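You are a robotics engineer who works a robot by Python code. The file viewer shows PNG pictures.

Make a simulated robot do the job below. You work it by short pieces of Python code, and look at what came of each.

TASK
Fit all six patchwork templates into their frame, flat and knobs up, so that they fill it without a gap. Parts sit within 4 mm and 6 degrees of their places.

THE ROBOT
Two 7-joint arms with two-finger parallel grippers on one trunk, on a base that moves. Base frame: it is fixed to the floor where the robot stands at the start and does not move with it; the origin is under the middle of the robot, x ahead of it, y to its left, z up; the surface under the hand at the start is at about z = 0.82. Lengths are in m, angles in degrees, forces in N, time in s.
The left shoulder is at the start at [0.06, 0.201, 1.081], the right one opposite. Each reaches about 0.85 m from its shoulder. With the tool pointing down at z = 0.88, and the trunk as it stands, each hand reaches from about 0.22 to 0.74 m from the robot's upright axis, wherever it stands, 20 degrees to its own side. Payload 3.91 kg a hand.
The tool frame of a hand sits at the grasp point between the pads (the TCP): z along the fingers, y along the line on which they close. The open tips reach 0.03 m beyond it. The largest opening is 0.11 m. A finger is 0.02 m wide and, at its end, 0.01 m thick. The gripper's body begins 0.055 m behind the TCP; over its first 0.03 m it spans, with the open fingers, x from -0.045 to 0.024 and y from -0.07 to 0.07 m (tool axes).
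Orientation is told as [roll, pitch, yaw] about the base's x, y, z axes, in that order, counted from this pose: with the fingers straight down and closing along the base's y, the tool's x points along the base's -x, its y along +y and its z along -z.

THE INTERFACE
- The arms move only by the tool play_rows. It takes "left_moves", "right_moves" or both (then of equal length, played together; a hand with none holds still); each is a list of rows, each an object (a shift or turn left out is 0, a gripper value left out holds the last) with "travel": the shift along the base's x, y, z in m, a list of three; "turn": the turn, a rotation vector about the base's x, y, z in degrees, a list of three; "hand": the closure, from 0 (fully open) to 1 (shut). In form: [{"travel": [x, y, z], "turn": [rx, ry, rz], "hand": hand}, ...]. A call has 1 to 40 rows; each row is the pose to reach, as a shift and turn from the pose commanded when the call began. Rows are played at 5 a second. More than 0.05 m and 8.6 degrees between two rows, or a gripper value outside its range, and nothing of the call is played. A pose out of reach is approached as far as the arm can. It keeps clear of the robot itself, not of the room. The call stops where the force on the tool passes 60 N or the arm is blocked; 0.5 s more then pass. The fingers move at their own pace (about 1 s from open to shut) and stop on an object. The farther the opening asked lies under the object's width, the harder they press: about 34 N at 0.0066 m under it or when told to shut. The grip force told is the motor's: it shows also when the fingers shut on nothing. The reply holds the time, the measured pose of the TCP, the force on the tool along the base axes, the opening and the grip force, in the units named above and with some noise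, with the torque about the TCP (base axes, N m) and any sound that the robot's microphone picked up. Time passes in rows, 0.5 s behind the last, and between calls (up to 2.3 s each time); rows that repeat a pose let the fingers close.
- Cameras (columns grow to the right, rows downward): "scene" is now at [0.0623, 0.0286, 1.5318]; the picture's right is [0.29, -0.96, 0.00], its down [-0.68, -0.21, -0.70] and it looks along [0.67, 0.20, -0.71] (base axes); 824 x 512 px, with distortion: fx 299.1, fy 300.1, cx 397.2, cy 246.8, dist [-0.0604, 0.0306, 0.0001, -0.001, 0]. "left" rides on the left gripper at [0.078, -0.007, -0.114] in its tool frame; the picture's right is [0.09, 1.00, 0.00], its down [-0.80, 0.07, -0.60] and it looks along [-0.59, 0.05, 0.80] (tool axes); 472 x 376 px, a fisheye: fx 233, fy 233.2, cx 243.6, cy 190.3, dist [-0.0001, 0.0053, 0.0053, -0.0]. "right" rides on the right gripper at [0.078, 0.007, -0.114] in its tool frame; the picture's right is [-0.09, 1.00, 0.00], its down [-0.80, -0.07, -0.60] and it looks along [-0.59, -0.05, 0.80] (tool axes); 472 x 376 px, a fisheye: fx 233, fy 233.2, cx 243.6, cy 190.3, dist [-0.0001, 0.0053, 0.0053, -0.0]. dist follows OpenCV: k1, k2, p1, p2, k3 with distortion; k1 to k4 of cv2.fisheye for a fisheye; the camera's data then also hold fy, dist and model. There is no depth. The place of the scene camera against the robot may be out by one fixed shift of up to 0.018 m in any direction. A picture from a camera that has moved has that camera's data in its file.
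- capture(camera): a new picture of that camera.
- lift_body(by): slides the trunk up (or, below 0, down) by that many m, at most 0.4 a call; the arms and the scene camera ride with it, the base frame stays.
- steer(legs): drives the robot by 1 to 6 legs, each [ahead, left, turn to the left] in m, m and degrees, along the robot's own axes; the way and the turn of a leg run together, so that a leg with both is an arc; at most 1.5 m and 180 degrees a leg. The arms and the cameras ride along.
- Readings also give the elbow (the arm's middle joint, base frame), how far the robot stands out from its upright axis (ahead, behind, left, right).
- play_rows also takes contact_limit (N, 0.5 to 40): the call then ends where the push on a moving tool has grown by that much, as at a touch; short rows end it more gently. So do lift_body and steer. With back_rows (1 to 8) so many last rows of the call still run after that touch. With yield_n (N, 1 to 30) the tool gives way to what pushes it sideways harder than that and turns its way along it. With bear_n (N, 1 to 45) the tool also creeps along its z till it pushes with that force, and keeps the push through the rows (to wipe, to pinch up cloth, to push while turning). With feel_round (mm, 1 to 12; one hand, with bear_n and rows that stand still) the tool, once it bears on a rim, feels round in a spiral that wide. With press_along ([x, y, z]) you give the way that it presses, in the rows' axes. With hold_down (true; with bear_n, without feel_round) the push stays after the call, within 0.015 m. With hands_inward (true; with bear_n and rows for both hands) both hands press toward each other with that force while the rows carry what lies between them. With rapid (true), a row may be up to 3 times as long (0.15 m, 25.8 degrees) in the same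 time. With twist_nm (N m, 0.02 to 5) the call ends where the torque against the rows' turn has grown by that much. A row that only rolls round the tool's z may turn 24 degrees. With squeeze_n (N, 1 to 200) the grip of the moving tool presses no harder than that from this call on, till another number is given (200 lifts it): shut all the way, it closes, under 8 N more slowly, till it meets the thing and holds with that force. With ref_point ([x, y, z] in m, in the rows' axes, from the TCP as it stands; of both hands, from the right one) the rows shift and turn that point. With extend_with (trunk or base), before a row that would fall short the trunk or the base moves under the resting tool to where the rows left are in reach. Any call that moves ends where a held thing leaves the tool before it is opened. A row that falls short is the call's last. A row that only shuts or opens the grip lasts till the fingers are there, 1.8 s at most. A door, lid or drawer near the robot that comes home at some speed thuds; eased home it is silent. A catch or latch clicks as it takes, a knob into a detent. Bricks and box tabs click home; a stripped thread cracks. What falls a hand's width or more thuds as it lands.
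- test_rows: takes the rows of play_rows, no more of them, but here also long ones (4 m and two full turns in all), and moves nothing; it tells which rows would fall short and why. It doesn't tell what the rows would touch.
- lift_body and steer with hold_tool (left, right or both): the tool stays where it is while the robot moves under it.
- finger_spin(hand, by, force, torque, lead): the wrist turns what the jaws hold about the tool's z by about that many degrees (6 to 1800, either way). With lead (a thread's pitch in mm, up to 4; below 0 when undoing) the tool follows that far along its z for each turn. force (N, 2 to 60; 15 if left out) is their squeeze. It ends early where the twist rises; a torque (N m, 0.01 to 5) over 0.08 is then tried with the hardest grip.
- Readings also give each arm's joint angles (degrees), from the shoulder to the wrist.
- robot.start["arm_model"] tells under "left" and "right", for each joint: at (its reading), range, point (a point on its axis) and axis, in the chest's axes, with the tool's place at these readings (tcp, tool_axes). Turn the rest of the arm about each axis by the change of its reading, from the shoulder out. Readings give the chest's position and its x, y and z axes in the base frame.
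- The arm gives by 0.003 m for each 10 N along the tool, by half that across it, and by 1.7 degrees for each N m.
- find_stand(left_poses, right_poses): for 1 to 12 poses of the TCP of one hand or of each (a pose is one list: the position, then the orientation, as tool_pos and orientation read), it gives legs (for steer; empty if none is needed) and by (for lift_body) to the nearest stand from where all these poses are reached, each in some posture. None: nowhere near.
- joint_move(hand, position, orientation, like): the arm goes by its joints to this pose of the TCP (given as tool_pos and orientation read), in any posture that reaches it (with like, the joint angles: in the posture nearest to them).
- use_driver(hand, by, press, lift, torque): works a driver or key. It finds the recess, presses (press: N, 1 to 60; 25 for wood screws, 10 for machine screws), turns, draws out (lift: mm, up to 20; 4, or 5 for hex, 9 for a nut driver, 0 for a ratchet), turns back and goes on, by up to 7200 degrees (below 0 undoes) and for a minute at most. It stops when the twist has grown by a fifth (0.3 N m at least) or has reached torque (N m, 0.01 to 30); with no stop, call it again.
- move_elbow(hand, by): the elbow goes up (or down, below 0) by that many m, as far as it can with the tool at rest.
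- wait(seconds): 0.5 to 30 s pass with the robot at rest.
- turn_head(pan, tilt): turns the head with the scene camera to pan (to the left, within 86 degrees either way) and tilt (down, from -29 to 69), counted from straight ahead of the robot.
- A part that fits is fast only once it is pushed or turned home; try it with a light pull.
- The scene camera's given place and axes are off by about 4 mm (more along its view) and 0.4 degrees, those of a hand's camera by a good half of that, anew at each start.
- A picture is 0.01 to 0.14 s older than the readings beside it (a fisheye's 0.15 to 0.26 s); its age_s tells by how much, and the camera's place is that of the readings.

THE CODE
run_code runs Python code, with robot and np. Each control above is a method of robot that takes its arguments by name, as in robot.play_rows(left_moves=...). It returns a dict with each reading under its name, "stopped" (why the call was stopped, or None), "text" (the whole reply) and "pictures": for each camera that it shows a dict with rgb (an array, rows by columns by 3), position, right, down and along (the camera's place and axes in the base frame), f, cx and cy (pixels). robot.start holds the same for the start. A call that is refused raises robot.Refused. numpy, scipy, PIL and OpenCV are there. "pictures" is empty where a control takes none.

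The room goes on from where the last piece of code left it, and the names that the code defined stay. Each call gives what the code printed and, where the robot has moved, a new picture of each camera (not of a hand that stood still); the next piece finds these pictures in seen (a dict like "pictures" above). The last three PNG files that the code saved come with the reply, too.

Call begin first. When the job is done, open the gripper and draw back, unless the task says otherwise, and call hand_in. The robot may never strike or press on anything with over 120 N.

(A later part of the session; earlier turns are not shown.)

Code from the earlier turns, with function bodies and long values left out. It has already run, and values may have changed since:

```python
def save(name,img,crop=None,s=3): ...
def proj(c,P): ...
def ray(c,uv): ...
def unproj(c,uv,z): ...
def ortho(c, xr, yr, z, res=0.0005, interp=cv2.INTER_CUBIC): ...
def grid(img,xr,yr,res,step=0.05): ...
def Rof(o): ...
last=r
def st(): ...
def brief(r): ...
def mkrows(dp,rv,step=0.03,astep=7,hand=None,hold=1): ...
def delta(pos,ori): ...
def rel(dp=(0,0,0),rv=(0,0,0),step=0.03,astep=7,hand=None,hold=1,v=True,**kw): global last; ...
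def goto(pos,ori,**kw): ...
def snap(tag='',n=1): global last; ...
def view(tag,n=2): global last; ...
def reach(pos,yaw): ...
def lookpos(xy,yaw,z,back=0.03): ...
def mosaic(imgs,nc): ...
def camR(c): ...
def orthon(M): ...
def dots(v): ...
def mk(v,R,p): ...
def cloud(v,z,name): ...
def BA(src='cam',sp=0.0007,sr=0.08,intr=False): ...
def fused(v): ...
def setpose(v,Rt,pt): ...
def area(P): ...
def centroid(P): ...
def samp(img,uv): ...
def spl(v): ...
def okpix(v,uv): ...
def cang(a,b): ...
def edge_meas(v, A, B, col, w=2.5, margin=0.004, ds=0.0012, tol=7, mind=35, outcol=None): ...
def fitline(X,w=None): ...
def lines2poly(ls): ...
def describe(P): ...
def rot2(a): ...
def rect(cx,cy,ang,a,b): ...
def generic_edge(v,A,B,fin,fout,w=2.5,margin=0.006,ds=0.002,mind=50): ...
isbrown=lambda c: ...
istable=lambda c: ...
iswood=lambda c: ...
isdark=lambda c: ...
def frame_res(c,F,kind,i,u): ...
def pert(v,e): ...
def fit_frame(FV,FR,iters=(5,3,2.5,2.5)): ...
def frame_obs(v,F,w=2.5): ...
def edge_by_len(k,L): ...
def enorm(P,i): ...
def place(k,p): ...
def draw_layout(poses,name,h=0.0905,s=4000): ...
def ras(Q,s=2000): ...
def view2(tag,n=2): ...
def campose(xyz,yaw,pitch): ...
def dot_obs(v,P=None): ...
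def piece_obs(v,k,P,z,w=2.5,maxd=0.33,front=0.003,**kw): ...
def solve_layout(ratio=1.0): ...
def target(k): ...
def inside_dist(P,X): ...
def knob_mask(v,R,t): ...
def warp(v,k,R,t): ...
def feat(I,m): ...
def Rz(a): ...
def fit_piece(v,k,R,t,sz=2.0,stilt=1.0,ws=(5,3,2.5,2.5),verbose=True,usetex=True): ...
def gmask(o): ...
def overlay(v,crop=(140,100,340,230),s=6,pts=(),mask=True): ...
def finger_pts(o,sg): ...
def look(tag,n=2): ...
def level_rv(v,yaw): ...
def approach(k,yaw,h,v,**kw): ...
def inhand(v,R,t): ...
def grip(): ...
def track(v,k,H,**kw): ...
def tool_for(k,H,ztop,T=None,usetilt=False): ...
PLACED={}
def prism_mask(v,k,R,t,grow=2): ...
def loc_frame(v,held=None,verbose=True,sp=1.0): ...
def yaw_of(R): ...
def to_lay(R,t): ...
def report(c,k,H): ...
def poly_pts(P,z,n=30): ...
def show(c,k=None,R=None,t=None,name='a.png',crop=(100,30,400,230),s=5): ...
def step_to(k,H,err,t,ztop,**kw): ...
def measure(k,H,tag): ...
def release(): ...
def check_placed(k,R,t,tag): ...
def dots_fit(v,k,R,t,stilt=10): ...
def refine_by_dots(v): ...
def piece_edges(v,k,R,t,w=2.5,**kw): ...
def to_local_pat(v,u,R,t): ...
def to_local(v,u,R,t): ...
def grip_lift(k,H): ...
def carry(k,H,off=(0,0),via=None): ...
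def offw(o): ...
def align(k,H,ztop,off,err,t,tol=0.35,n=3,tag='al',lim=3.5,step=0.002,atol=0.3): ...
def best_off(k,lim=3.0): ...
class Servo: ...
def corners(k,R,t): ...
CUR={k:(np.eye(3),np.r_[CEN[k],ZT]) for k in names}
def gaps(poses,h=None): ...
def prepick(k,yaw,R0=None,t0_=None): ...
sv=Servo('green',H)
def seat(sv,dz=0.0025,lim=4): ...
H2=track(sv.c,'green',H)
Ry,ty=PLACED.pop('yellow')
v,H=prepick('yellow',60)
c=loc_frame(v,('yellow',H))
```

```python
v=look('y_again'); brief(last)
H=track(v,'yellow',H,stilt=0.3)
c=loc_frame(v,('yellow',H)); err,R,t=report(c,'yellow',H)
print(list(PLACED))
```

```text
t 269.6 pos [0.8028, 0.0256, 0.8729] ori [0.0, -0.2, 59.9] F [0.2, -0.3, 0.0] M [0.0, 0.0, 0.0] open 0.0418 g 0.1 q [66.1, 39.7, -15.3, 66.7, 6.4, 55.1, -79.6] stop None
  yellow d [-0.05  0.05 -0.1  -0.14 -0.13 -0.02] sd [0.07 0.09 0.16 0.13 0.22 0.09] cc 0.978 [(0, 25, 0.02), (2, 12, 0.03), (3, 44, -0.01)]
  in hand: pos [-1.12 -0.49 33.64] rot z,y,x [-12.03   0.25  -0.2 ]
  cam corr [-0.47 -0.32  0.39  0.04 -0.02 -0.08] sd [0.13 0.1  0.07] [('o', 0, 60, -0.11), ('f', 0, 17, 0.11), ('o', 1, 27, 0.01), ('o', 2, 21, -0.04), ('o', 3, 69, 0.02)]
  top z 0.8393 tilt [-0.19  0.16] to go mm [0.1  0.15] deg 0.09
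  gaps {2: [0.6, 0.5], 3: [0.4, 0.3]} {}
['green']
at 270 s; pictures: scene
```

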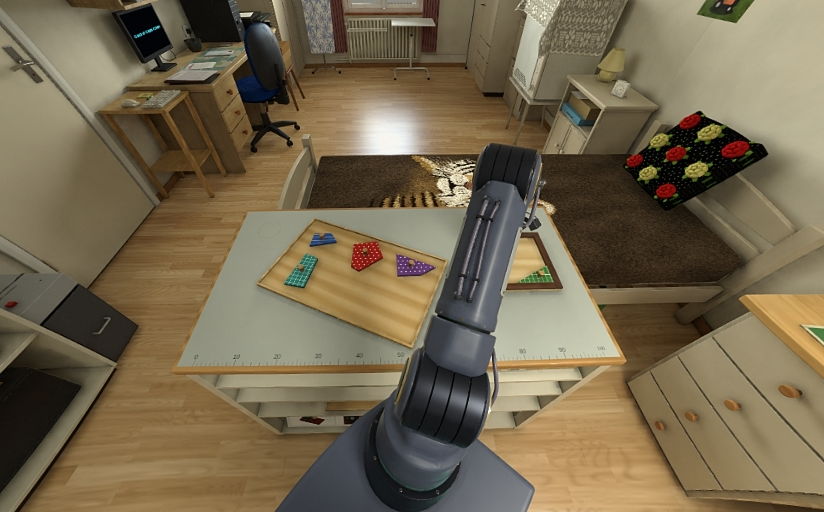

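```python
grip()
assert 0.012<last['right_opening']<0.017
rel(np.r_[offw([-1.5,-2.5]),0.002],step=0.001,contact_limit=5,v=False)
rel(np.r_[offw([0,-22.5]),0],step=0.004,contact_limit=4)
v=look('y_shift'); H=track(v,'yellow',H); c=loc_frame(v,('yellow',H)); err,R,t=report(c,'yellow',H)
rel([0,0,0.8372-t[2]],step=0.0006,contact_limit=3.5)
v=look('y_shift2'); c=loc_frame(v,('yellow',H)); err,R,t=report(c,'yellow',H)
assert t[2]<0.8400
release()
c=check_placed('yellow',R,t,'y_parked')
```

```text
t 273.4 pos [0.8033, 0.0263, 0.8727] ori [0.2, 0.2, 59.9] F [-0.7, -0.5, 0.5] M [-0.03, -0.02, 0.01] open 0.0146 g 17.6 q [65.9, 40.0, -15.5, 66.1, 6.2, 55.7, -79.3] stop None
    ["right joints allow a turn about the tool's z of: [280.0, -110.0]"]
t 276.6 pos [0.8069, 0.0027, 0.8743] ori [0.5, 0.1, 59.8] F [-0.5, 0.3, -1.3] M [0.02, -0.01, -0.02] open 0.0146 g 17.5 q [68.9, 41.0, -15.0, 62.8, 6.9, 57.8, -81.8] stop None
    ["right joints allow a turn about the tool's z of: [280.0, -100.0]"]
  yellow d [-0.38 -0.11  0.13 -0.18 -0.28  0.11] sd [0.07 0.09 0.17 0.22 0.36 0.17] cc 0.986 [(0, 22, 0.0), (2, 16, 0.01), (3, 34, -0.0)]
  in hand: pos [-0.83 -0.22 33.52] rot z,y,x [-11.92   0.26  -0.53]
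  cam corr [ 0.12  0.09 -0.25  0.03 -0.02 -0.09] sd [0.11 0.1  0.05] [('o', 0, 70, -0.09), ('f', 0, 56, 0.12), ('o', 1, 40, 0.04), ('o', 2, 40, -0.02), ('o', 3, 66, 0.02), ('f', 3, 35, 0.02)]
  top z 0.8417 tilt [0.05 0.42] to go mm [-3.08 23.97] deg -0.01
  gaps {2: [1.7, 1.7], 3: [24.4, 24.4]} {}
t 280.0 pos [0.8062, 0.0023, 0.8723] ori [0.4, 0.1, 59.9] F [-0.2, 1.1, 1.0] M [0.01, -0.04, -0.01] open 0.0146 g 18.0 q [69.0, 41.2, -14.9, 63.0, 6.9, 57.3, -81.8] stop stopped in row 9 (right hand): the force on the tool changed by as much as was asked; the commanded pose now lies on the row's line, as far along as the tool got
    ["right joints allow a turn about the tool's z of: [280.0, -100.0]", "stopped in row 9 (right hand): the force on the tool changed by as much as was asked; the commanded pose now lies on the row's line, as far along as the tool got"]
  cam corr [ 0.29  0.26  0.51  0.04 -0.02 -0.07] sd [0.11 0.1  0.05] [('o', 0, 68, -0.11), ('f', 0, 49, 0.1), ('o', 1, 40, 0.02), ('o', 2, 40, -0.01), ('o', 3, 66, 0.01), ('f', 3, 25, 0.01)]
  top z 0.8391 tilt [0.01 0.44] to go mm [-2.63 24.17] deg -0.01
  gaps {2: [2.2, 2.2], 3: [24.5, 24.5]} {}
t 285.7 pos [0.8076, 0.0035, 0.9276] ori [0.2, 0.3, 59.9] F [0.4, 0.9, -0.1] M [0.01, 0.0, 0.03] open 0.0373 g 0.0 q [67.9, 36.1, -15.5, 61.8, 5.7, 63.7, -81.1] stop None
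    ["right joints allow a turn about the tool's z of: [280.0, -100.0]"]
  cam corr [-0.1   0.14  0.34 -0.01 -0.09 -0.1 ] sd [0.18 0.12 0.06] [('o', 0, 75, -0.12), ('f', 0, 59, 0.08), ('o', 1, 42, 0.05), ('o', 2, 43, -0.0), ('f', 2, 15, -0.07), ('o', 3, 77, 0.06), ('f', 3, 40, 0.01)]
  yellow d [-0.03  0.13  0.3  -0.29 -0.61 -0.19] sd [0.08 0.08 0.21 0.19 0.37 0.12] cc 0.981 [(0, 20, -0.0), (2, 19, 0.0), (3, 61, -0.03)]
  z 0.8389 tilt [-0.61  0.29]
  yellow d [ 0.12 -0.07  0.47 -0.02 -0.02  0.17] sd [0.06 0.07 0.15 0.05 0.06 0.06] cc 0.980 [(0, 19, 0.06), (2, 19, 0.06), (3, 61, -0.09)]
  off target mm [  2.71 -24.11] deg -0.01
  gaps {2: [2.1, 2.1], 3: [24.4, 24.4]} {}
at 287 s; pictures: scene, right
```

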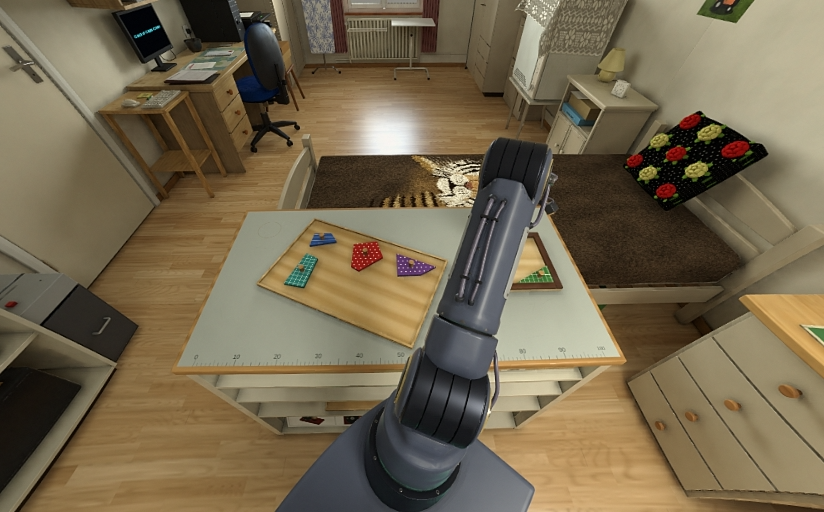

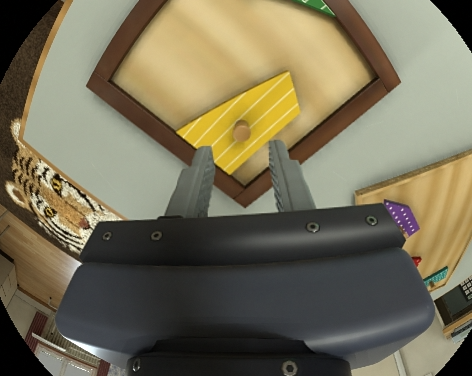

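```python
v,H=prepick('purple',133)
assert np.abs(H[1][:2]).max()<0.002
H=grip_lift('purple',H)
off=best_off('purple',6)
c,err,R,t=carry('purple',H,off)
```

```text
purple d [-0.13 -0.12 -0.17 -0.02 -0.1  -0.01] sd [0.09 0.09 0.21 0.1  0.12 0.06] cc 0.996 [(0, 25, -0.02), (1, 37, 0.04), (3, 32, -0.02)]
  purple d [ 0.28 -0.92  0.08 -0.    0.02 -0.02] sd [0.1  0.09 0.2  0.09 0.09 0.06] cc 0.995 [(0, 21, -0.0), (1, 37, 0.01), (3, 27, -0.01)]
t 295.4 pos [0.6975, 0.2667, 0.8692] ori [0.1, -0.2, 133.1] F [1.1, -0.2, 0.8] M [0.01, 0.0, 0.02] open 0.0415 g 0.1 q [43.4, 30.0, -3.0, 97.6, -19.4, 39.7, -105.8] stop None
    ["right joints allow a turn about the tool's z of: [340.0, -90.0]"]
  purple d [-0.44 -1.3   0.45 -0.01 -0.03  0.  ] sd [0.11 0.09 0.19 0.09 0.09 0.07] cc 0.993 [(0, 22, 0.02), (1, 38, 0.02), (3, 27, -0.03)]
  in hand: pos [-0.29  0.33 34.49] rot z,y,x [-132.57    0.16   -0.14]
t 300.1 pos [0.6982, 0.2672, 0.8696] ori [0.0, -0.3, 133.1] F [1.6, -1.1, 2.0] M [0.01, -0.02, -0.01] open 0.0147 g 17.9 q [43.5, 29.9, -2.9, 97.8, -19.4, 39.4, -105.8] stop None
    ["right joints allow a turn about the tool's z of: [340.0, -90.0]"]
t 302.8 pos [0.6984, 0.2672, 0.935] ori [0.1, -0.4, 133.1] F [0.5, -0.3, -0.7] M [0.01, 0.03, 0.01] open 0.0147 g 18.2 q [42.2, 21.8, -1.6, 96.6, -18.1, 49.0, -106.8] stop None
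    ["right joints allow a turn about the tool's z of: [340.0, -70.0]"]
  purple d [ 0.59  0.44  0.15 -0.15 -0.12  0.06] sd [0.13 0.09 0.25 0.24 0.16 0.11] cc 0.995 [(0, 9, 0.06), (1, 38, 0.0), (3, 20, -0.01)]
  in hand: pos [-0.21 -0.4  34.34] rot z,y,x [-1.3251e+02  3.5000e-01 -1.3000e-01]
best offset [ 6.2 -2.9] min gap 4.08
t 308.5 pos [0.7139, -0.0059, 0.8939] ori [-0.1, 0.0, 131.5] F [0.1, 0.3, -0.7] M [-0.02, 0.01, -0.02] open 0.0147 g 17.9 q [78.3, 26.2, -4.4, 87.6, -1.0, 46.3, -153.5] stop None
    ["right joints allow a turn about the tool's z of: [360.0, -60.0]"]
  purple d [ 0.05 -0.09  0.38 -0.08  0.28  0.04] sd [0.13 0.09 0.24 0.24 0.16 0.11] cc 0.994 [(0, 8, 0.05), (1, 27, -0.01), (3, 25, -0.0)]
  in hand: pos [-0.11 -0.38 33.96] rot z,y,x [-132.47    0.23    0.14]
  cam corr [-0.29 -0.25  0.44 -0.04  0.01  0.07] sd [0.13 0.2  0.1 ] [('o', 0, 50, -0.01), ('o', 1, 41, 0.0), ('o', 3, 59, 0.0)]
  top z 0.8597 tilt [-0.43  0.14] to go mm [-6.53  1.26] deg 0.15
  gaps {3: [2.9, 2.4], 0: [6.6, 6.3]} {('purple', 'yellow'): [4.1, 4.3], ('green', 'purple'): [5.4, 5.2]}
at 310 s; pictures: scene, right, a.png
```

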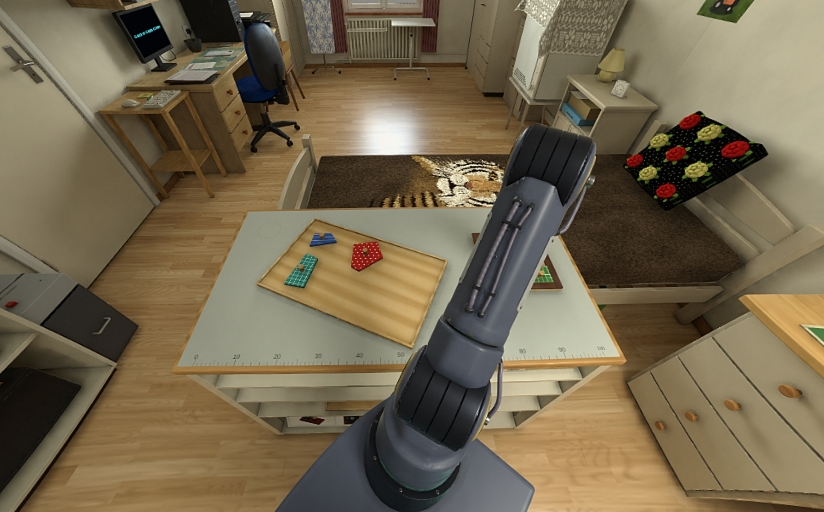

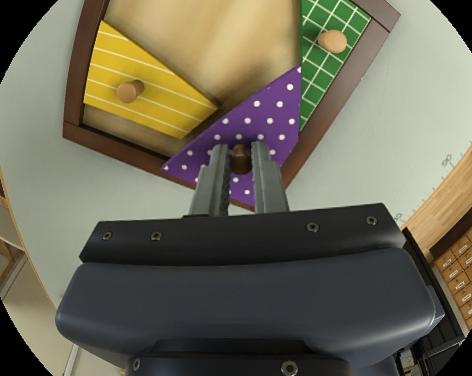

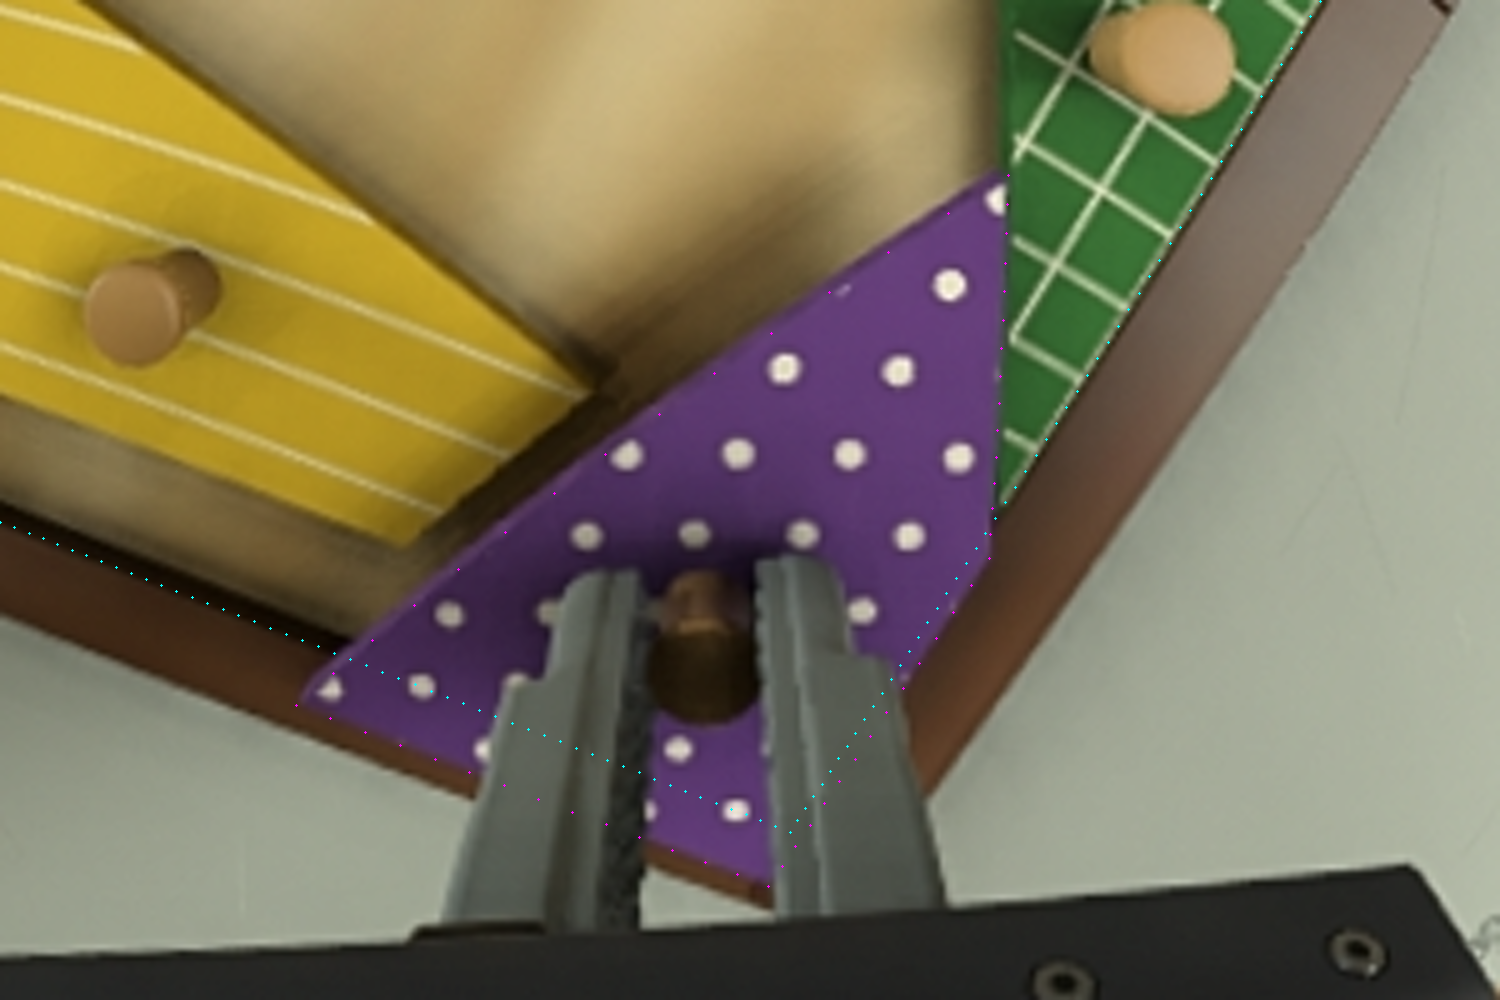

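```python
sv=Servo('purple',H); sv.obs()
ok=sv.move(off,0.850,step=0.004)
if ok: ok=sv.move(off,0.8405,step=0.002)
if ok: ok=sv.move(offw([1.5,-1.0]),0.8402,step=0.001)
H2=track(sv.c,'purple',H); corners('purple',sv.R,sv.t); show(sv.c,'purple',sv.R,sv.t)
```

```text
top z 0.8598 tilt [-0.42  0.14] to go mm [-6.51  1.27] deg 0.16
  gaps {3: [3.0, 2.4], 0: [6.6, 6.3]} {('purple', 'yellow'): [4.1, 4.4], ('green', 'purple'): [5.3, 5.2]}
   pos [ 6.5100e+00 -1.2700e+00  8.5977e+02 -1.6000e-01] F [ 0.1  0.3 -1.1] aim [ 6.5100e+00 -1.2700e+00  8.5977e+02 -1.6000e-01]
  top z 0.8486 tilt [-0.3   0.19] to go mm [-5.53  2.42] deg -0.37
  gaps {3: [3.4, 3.7], 0: [5.0, 5.3]} {('purple', 'yellow'): [5.1, 4.9], ('green', 'purple'): [3.9, 4.3]}
   pos [ 5.5300e+00 -2.4200e+00  8.4857e+02  3.7000e-01] F [-0.1  0.6  0. ] aim [ 5.8700e+00 -2.6600e+00  8.4928e+02  1.9000e-01]
  top z 0.8407 tilt [-0.28  0.12] to go mm [-5.    3.58] deg -0.36
  gaps {3: [4.5, 4.7], 0: [4.3, 4.6]} {('purple', 'yellow'): [5.3, 5.1], ('green', 'purple'): [2.8, 3.1]}
   pos [ 5.000e+00 -3.580e+00  8.407e+02  3.600e-01] F [ 0.5  0.  -1.2] aim [ 5.8000e+00 -3.1200e+00  8.4057e+02  1.2000e-01]
  top z 0.8398 tilt [-0.22  0.16] to go mm [-2.26  1.52] deg 0.13
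  gaps {3: [2.4, 1.9], 0: [2.3, 2.1]} {('purple', 'yellow'): [8.2, 8.4], ('green', 'purple'): [1.9, 1.8]}
   pos [ 2.2600e+00 -1.5200e+00  8.3976e+02 -1.3000e-01] F [0.1 1.  0. ] aim [ 1.8100e+00 -9.1000e-01  8.4009e+02 -3.0000e-02]
  purple d [ 0.08 -0.16  0.42 -0.37  0.19  0.11] sd [0.13 0.09 0.24 0.25 0.17 0.11] cc 0.993 [(0, 8, 0.01), (1, 35, -0.02), (3, 18, 0.03)]
  in hand: pos [-0.04 -0.35 33.92] rot z,y,x [-132.4     0.5     0.26]
    [[-87.8, 88.2, 838.9], [-88.0, 20.7, 839.1], [-62.1, -26.7, 839.3], [-4.9, 87.7, 839.1]]
    [[-87.7, 88.1, 831.5], [-88.0, 20.6, 831.7], [-62.1, -26.7, 832.0], [-4.9, 87.7, 831.8]]
at 317 s; pictures: scene, right, a.png
```

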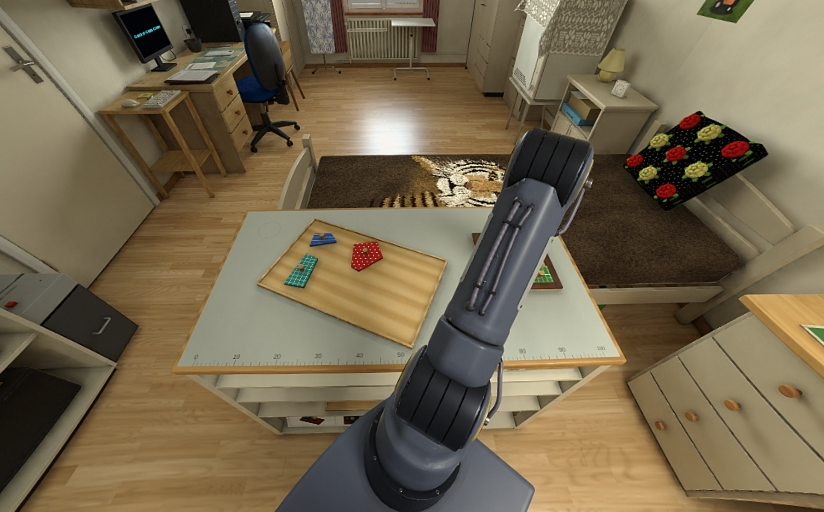

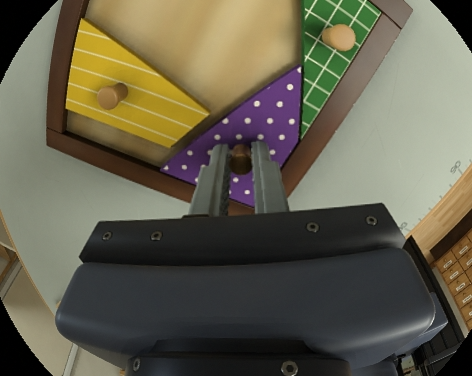

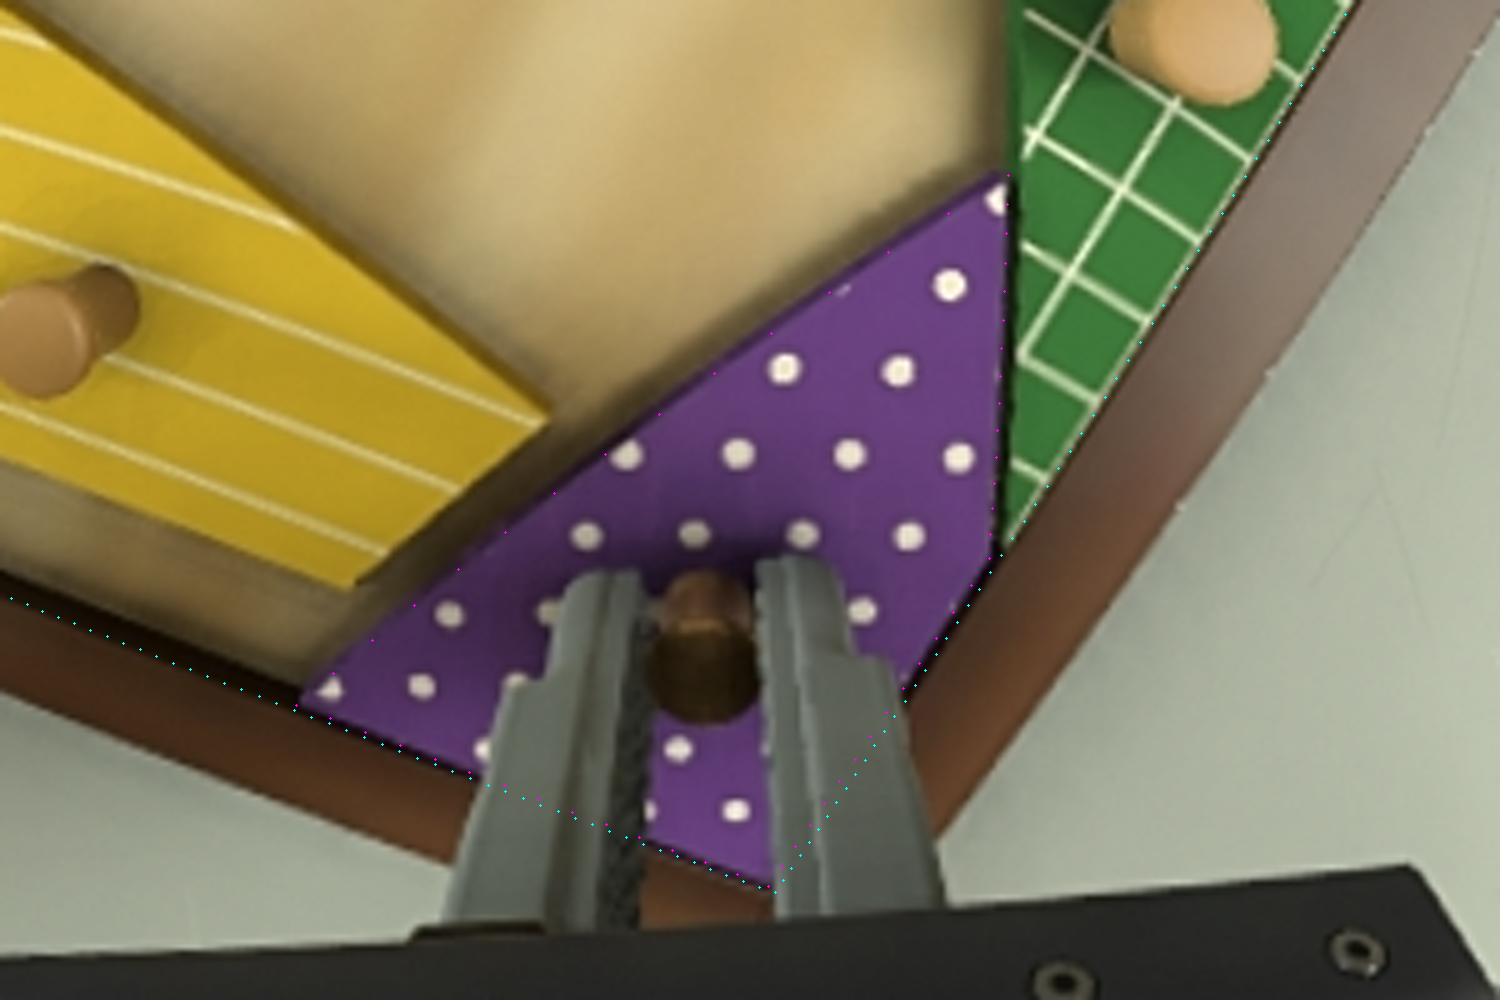

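```python
ok=sv.move(offw([-0.2,0.25]),0.8399,step=0.0006,lim=3)
seat(sv)
H2=track(sv.c,'purple',H); err,R,t=report(sv.c,'purple',H2); corners('purple',R,t); show(sv.c,'purple',R,t)
```

```text
top z 0.8400 tilt [-0.27  0.27] to go mm [-0.61 -0.31] deg 0.12
  gaps {3: [0.3, -0.1], 0: [1.0, 0.8]} {('purple', 'yellow'): [10.3, 10.5], ('green', 'purple'): [1.8, 1.6]}
   pos [ 6.1000e-01  3.1000e-01  8.3997e+02 -1.2000e-01] F [ 0.2 -0.9 -0.1] aim [-1.7000e-01  1.9000e-01  8.3973e+02  4.0000e-02]
  top z 0.8390 tilt [-0.21  0.16] to go mm [-0.51 -0.06] deg 0.10
  gaps {3: [0.5, 0.1], 0: [0.9, 0.6]} {('purple', 'yellow'): [10.3, 10.5], ('green', 'purple'): [1.5, 1.4]}
   pos [ 5.1000e-01  6.0000e-02  8.3896e+02 -1.0000e-01] F [ 0.5 -0.1  1.2] aim [-1.7000e-01  1.9000e-01  8.3973e+02  4.0000e-02]
  purple d [ 0.03 -0.    0.23  0.32  0.86 -0.07] sd [0.13 0.09 0.27 0.28 0.22 0.15] cc 0.993 [(1, 18, 0.02), (3, 22, -0.0)]
  in hand: pos [-0.19 -0.42 34.11] rot z,y,x [-132.57   -0.46    0.3 ]
  top z 0.8392 tilt [ 0.65 -0.16] to go mm [-0.55 -0.06] deg 0.17
  gaps {3: [0.6, 0.1], 0: [1.0, 0.6]} {('purple', 'yellow'): [10.2, 10.4], ('green', 'purple'): [1.6, 1.4]}
    [[-89.2, 90.0, 839.1], [-89.5, 22.5, 838.8], [-63.6, -24.8, 838.3], [-6.3, 89.5, 838.2]]
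    [[-89.2, 90.1, 831.7], [-89.5, 22.6, 831.4], [-63.7, -24.8, 830.9], [-6.4, 89.6, 830.8]]
at 322 s; pictures: scene, a.png
```

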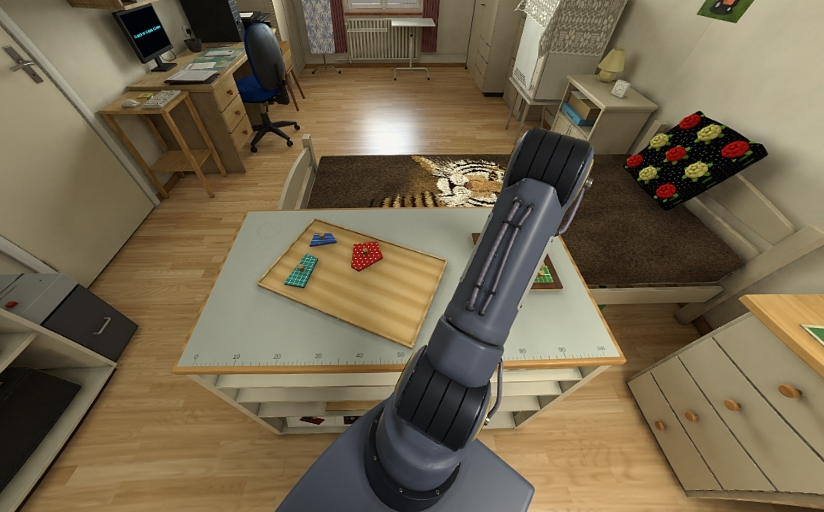

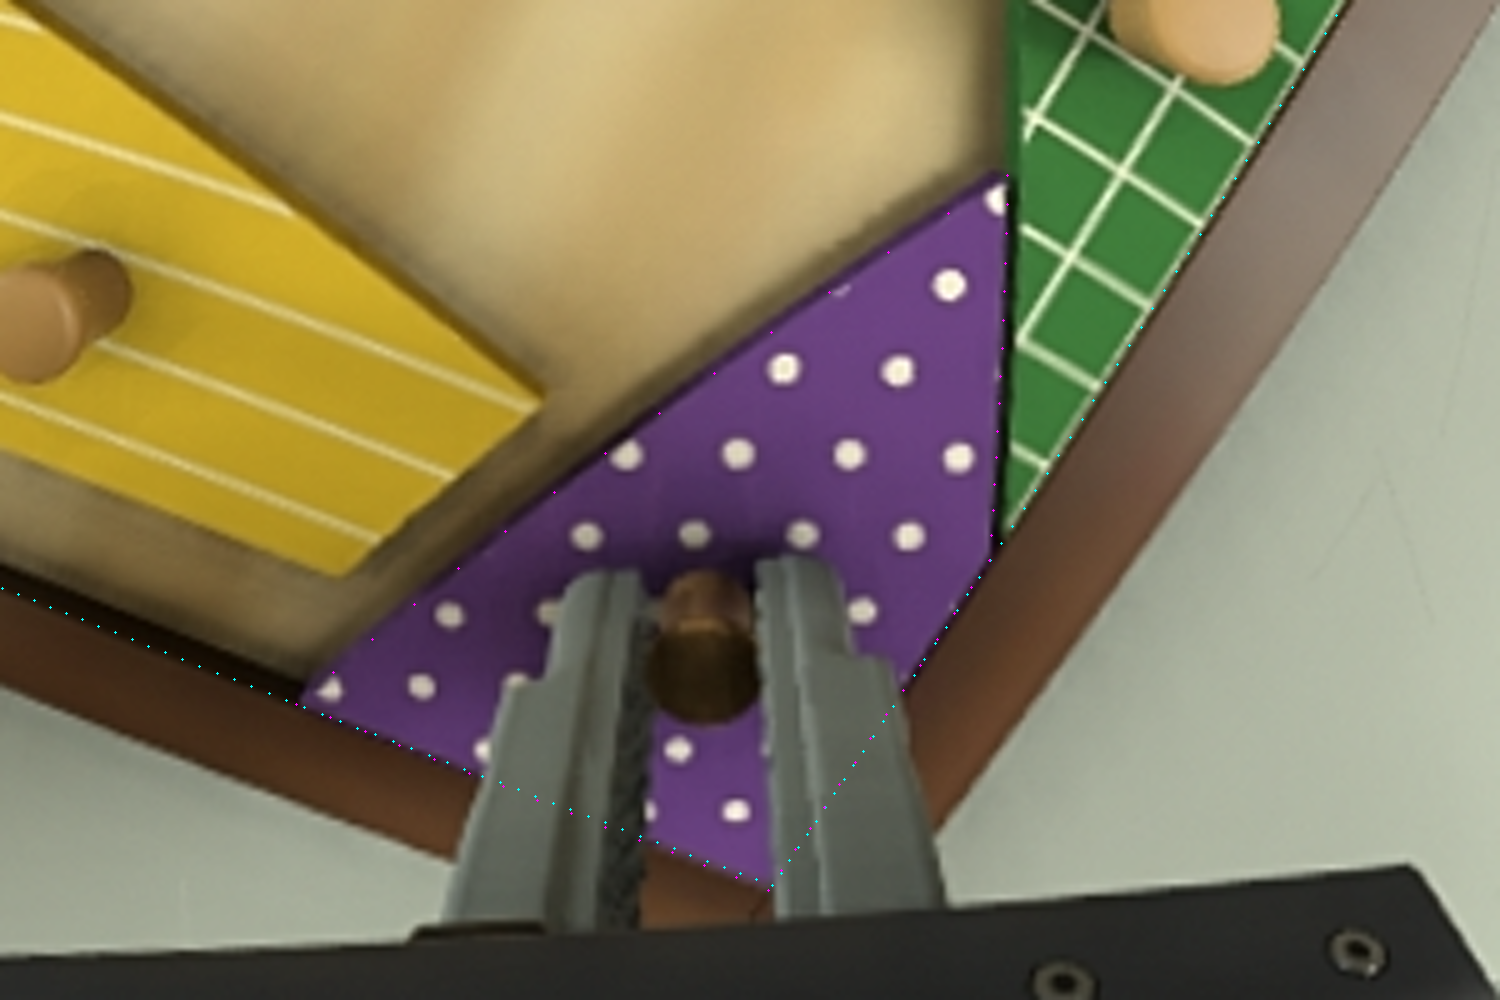

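```python
rel(np.r_[offw([-1.2,0]),0.0003],step=0.0003,contact_limit=2.5,v=False); sv.obs(keep=False)
H2=track(sv.c,'purple',H); err,R,t=report(sv.c,'purple',H2); corners('purple',R,t)
```

```text
t 323.1 pos [0.7082, -0.0038, 0.8728] ori [0.1, -0.1, 131.4] F [0.3, 0.2, 2.8] M [-0.01, -0.04, -0.03] open 0.0147 g 17.6 q [78.7, 28.1, -4.3, 89.1, -0.9, 43.1, -153.7] stop stopped in row 3 (right hand): the force on the tool changed by as much as was asked; the commanded pose now lies on the row's line, as far along as the tool got
    ["right joints allow a turn about the tool's z of: [360.0, -60.0]", "stopped in row 3 (right hand): the force on the tool changed by as much as was asked; the commanded pose now lies on the row's line, as far along as the tool got"]
  top z 0.8389 tilt [-0.22  0.19] to go mm [-0.13 -0.01] deg 0.08
  gaps {3: [0.5, 0.1], 0: [0.5, 0.3]} {('purple', 'yellow'): [10.7, 10.8], ('green', 'purple'): [1.2, 1.1]}
   pos [ 1.3000e-01  1.0000e-02  8.3893e+02 -8.0000e-02] F [-0.6  0.4  5.4] aim [-1.7000e-01  1.9000e-01  8.3973e+02  4.0000e-02]
  purple d [-0.03  0.12 -0.16  0.58  0.76 -0.16] sd [0.14 0.11 0.28 0.25 0.23 0.15] cc 0.993 [(0, 8, -0.01), (3, 24, -0.0)]
  in hand: pos [-0.33 -0.45 34.5 ] rot z,y,x [-1.3267e+02 -5.9000e-01  6.0000e-02]
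  top z 0.8388 tilt [ 0.54 -0.39] to go mm [-0.1  -0.13] deg 0.23
  gaps {3: [0.5, -0.1], 0: [0.6, 0.2]} {('purple', 'yellow'): [10.6, 10.9], ('green', 'purple'): [1.3, 1.0]}
    [[-89.5, 90.2, 838.7], [-89.9, 22.7, 838.2], [-64.1, -24.7, 837.5], [-6.7, 89.6, 838.1]]
    [[-89.6, 90.3, 831.4], [-90.0, 22.8, 830.8], [-64.2, -24.6, 830.2], [-6.8, 89.7, 830.7]]
at 324 s; pictures: scene
```

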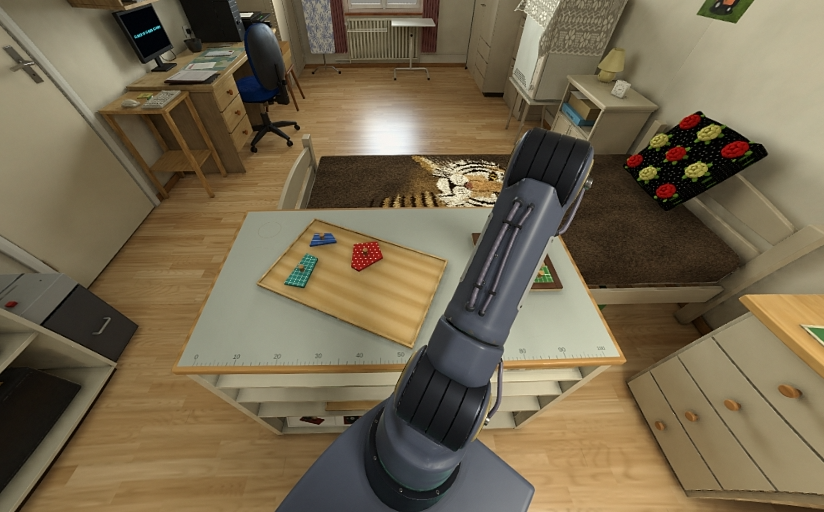

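```python
rel([0,0,0.0012],v=False)
release()
c=check_placed('purple',R,t,'p_done'); show(c,'purple',*PLACED['purple'])
Ry,ty=PLACED.pop('yellow'); CUR['yellow']=(Rz(yaw_of(Ry)),np.r_[ty[:2],0.8388])
v,H=prepick('yellow',60)
```

```text
t 329.7 pos [0.7075, -0.0039, 0.9294] ori [0.2, -0.1, 131.4] F [0.9, 0.0, 0.5] M [0.01, -0.01, -0.02] open 0.0374 g 0.1 q [78.2, 21.6, -4.3, 88.3, -1.5, 50.4, -153.3] stop None
    ["right joints allow a turn about the tool's z of: [360.0, -20.0]"]
  cam corr [-0.49 -0.35 -0.23 -0.04  0.02  0.08] sd [0.15 0.18 0.12] [('o', 0, 81, -0.01), ('o', 1, 45, -0.0), ('o', 3, 59, -0.01)]
  purple d [-0.02  0.02  0.1   0.2   0.05 -0.07] sd [0.11 0.11 0.34 0.27 0.22 0.1 ] cc 0.994 [(0, 30, -0.03), (3, 38, -0.0)]
  z 0.8387 tilt [ 0.05 -0.2 ]
  purple d [-0.    0.04  0.12  0.01  0.    0.03] sd [0.07 0.08 0.18 0.05 0.05 0.07] cc 0.993 [(0, 30, -0.03), (3, 38, 0.03)]
  off target mm [0.07 0.19] deg -0.27
  gaps {3: [0.5, -0.2], 0: [0.6, 0.2]} {('purple', 'yellow'): [10.6, 10.9], ('green', 'purple'): [1.3, 1.0]}
  yellow d [ 0.44  0.47  1.05 -0.13 -0.09  0.  ] sd [0.06 0.08 0.15 0.13 0.14 0.07] cc 0.978 [(0, 24, 0.05), (2, 19, 0.04), (3, 55, -0.09)]
  yellow d [ 0.29  0.42  0.63 -0.1  -0.09 -0.  ] sd [0.06 0.08 0.13 0.11 0.14 0.07] cc 0.981 [(0, 25, 0.05), (2, 13, 0.04), (3, 49, -0.08)]
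t 338.8 pos [0.8073, 0.0021, 0.8734] ori [0.1, -0.1, 59.9] F [1.5, -0.6, -0.1] M [0.05, -0.02, 0.0] open 0.0415 g 0.0 q [68.2, 41.5, -16.6, 62.8, 8.7, 57.3, -82.9] stop None
    ["right joints allow a turn about the tool's z of: [280.0, -100.0]"]
  yellow d [-0.05 -1.02  1.16 -0.05 -0.07 -0.01] sd [0.06 0.08 0.13 0.09 0.12 0.07] cc 0.977 [(0, 25, 0.03), (2, 12, 0.02), (3, 44, -0.06)]
  in hand: pos [-0.18  1.   33.1 ] rot z,y,x [-12.07   0.1   -0.14]
at 340 s; pictures: scene, right, a.png
```

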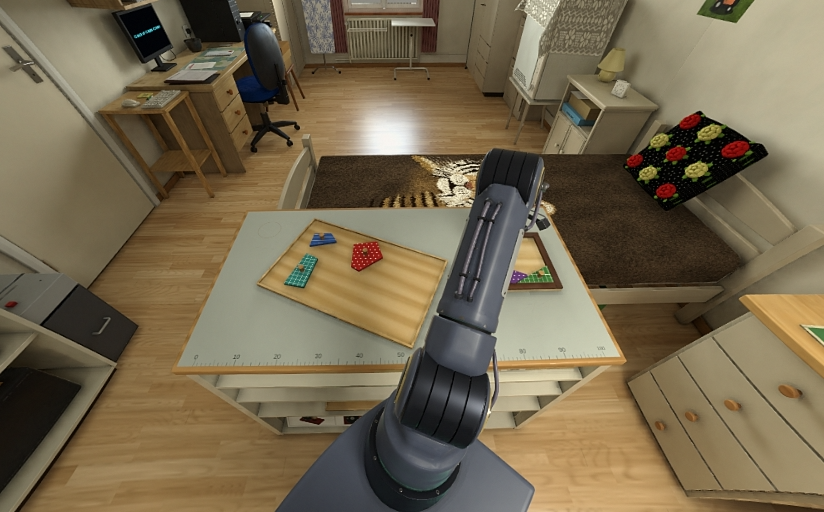

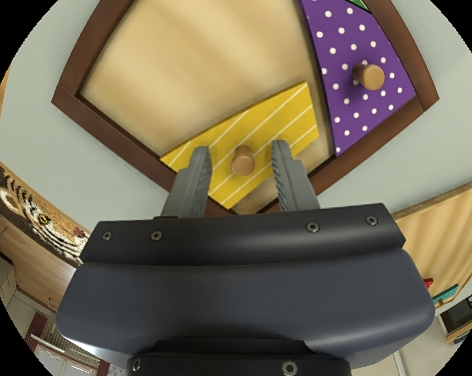

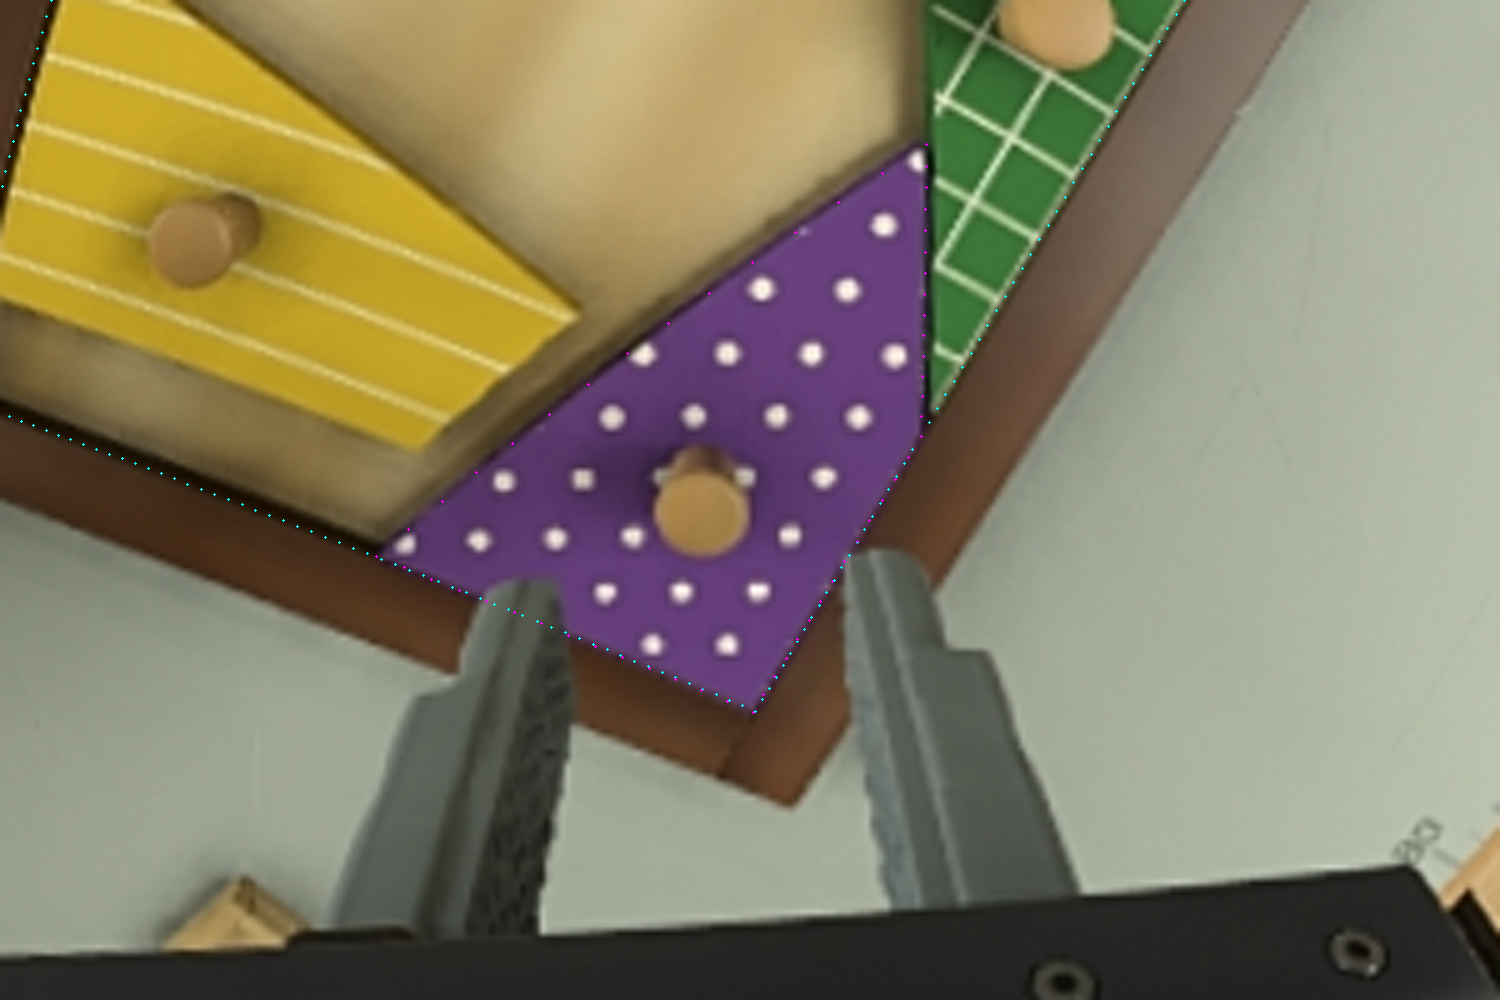

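```python
grip()
assert 0.012<last['right_opening']<0.017
rel([0,0,0.0018],v=False)
v=look('y_re'); H=track(v,'yellow',H)
sv=Servo('yellow',H); sv.obs(v=v)
ok=sv.move(offw([-1.0,-5]),0.8405,step=0.003)
if ok: ok=sv.move(offw([-0.3,-1.2]),0.8403,step=0.001)
if ok: ok=sv.move(offw([0.3,0.3]),0.8402,step=0.0005,lim=3)
H2=track(sv.c,'yellow',H); err,R,t=report(sv.c,'yellow',H2); show(sv.c,'yellow',R,t)
```

```text
t 344.2 pos [0.807, 0.0023, 0.8732] ori [0.1, 0.0, 59.9] F [-0.8, -0.2, -0.7] M [0.01, 0.0, -0.04] open 0.0145 g 18.1 q [68.1, 41.5, -16.7, 62.7, 8.6, 57.5, -82.8] stop None
    ["right joints allow a turn about the tool's z of: [280.0, -100.0]"]
  yellow d [ 0.97 -0.66 -0.56 -0.4  -0.24  0.09] sd [0.07 0.09 0.16 0.22 0.36 0.17] cc 0.986 [(0, 24, 0.02), (2, 16, 0.0), (3, 33, 0.0)]
  in hand: pos [-0.1  -0.17 33.65] rot z,y,x [-11.99   0.32  -0.55]
  top z 0.8412 tilt [-0.2   0.47] to go mm [-3.5  24.44] deg 0.05
  gaps {2: [1.4, 1.3], 3: [24.9, 24.9]} {('purple', 'yellow'): [11.5, 11.8]}
   pos [ 3.5000e+00 -2.4440e+01  8.4115e+02 -5.0000e-02] F [-0.2  0.1 -1.2] aim [ 3.5000e+00 -2.4440e+01  8.4115e+02 -5.0000e-02]
  top z 0.8408 tilt [-0.2   0.46] to go mm [1.26 4.17] deg 0.05
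  gaps {2: [2.5, 2.4], 3: [4.1, 4.1]} {('purple', 'yellow'): [1.2, 1.5]}
   pos [-1.260e+00 -4.170e+00  8.408e+02 -5.000e-02] F [-0.9  0.4  0.1] aim [-6.7000e-01 -4.6400e+00  8.4065e+02 -2.0000e-02]
  top z 0.8402 tilt [-0.19  0.49] to go mm [0.59 0.73] deg 0.03
  gaps {2: [1.2, 1.1], 3: [0.9, 0.8]} {('purple', 'yellow'): [0.9, 1.2]}
   pos [-5.9000e-01 -7.3000e-01  8.4016e+02 -3.0000e-02] F [ 0.5  0.6 -0.2] aim [-2.5000e-01 -1.0700e+00  8.4025e+02 -1.0000e-02]
  top z 0.8408 tilt [-0.22  0.51] to go mm [-0.33 -0.15] deg 0.05
  gaps {2: [0.1, 0.0], 3: [0.2, 0.1]} {('purple', 'yellow'): [1.5, 1.8]}
   pos [ 3.3000e-01  1.5000e-01  8.4081e+02 -5.0000e-02] F [ 0.1 -0.1 -0.4] aim [ 2.6000e-01  3.0000e-01  8.4035e+02 -1.0000e-02]
  yellow d [-0.02 -0.11  0.26 -0.06  0.32  0.04] sd [0.07 0.09 0.16 0.21 0.36 0.17] cc 0.984 [(0, 18, 0.01), (2, 16, -0.01), (3, 34, 0.03)]
  in hand: pos [ 1.000e-02 -2.100e-01  3.339e+01] rot z,y,x [-11.95   0.54  -0.3 ]
  top z 0.8411 tilt [0.1  0.57] to go mm [-0.31 -0.04] deg 0.02
  gaps {2: [0.1, 0.1], 3: [0.3, 0.2]} {('purple', 'yellow'): [1.5, 1.8]}
at 353 s; pictures: scene, right, a.png
```

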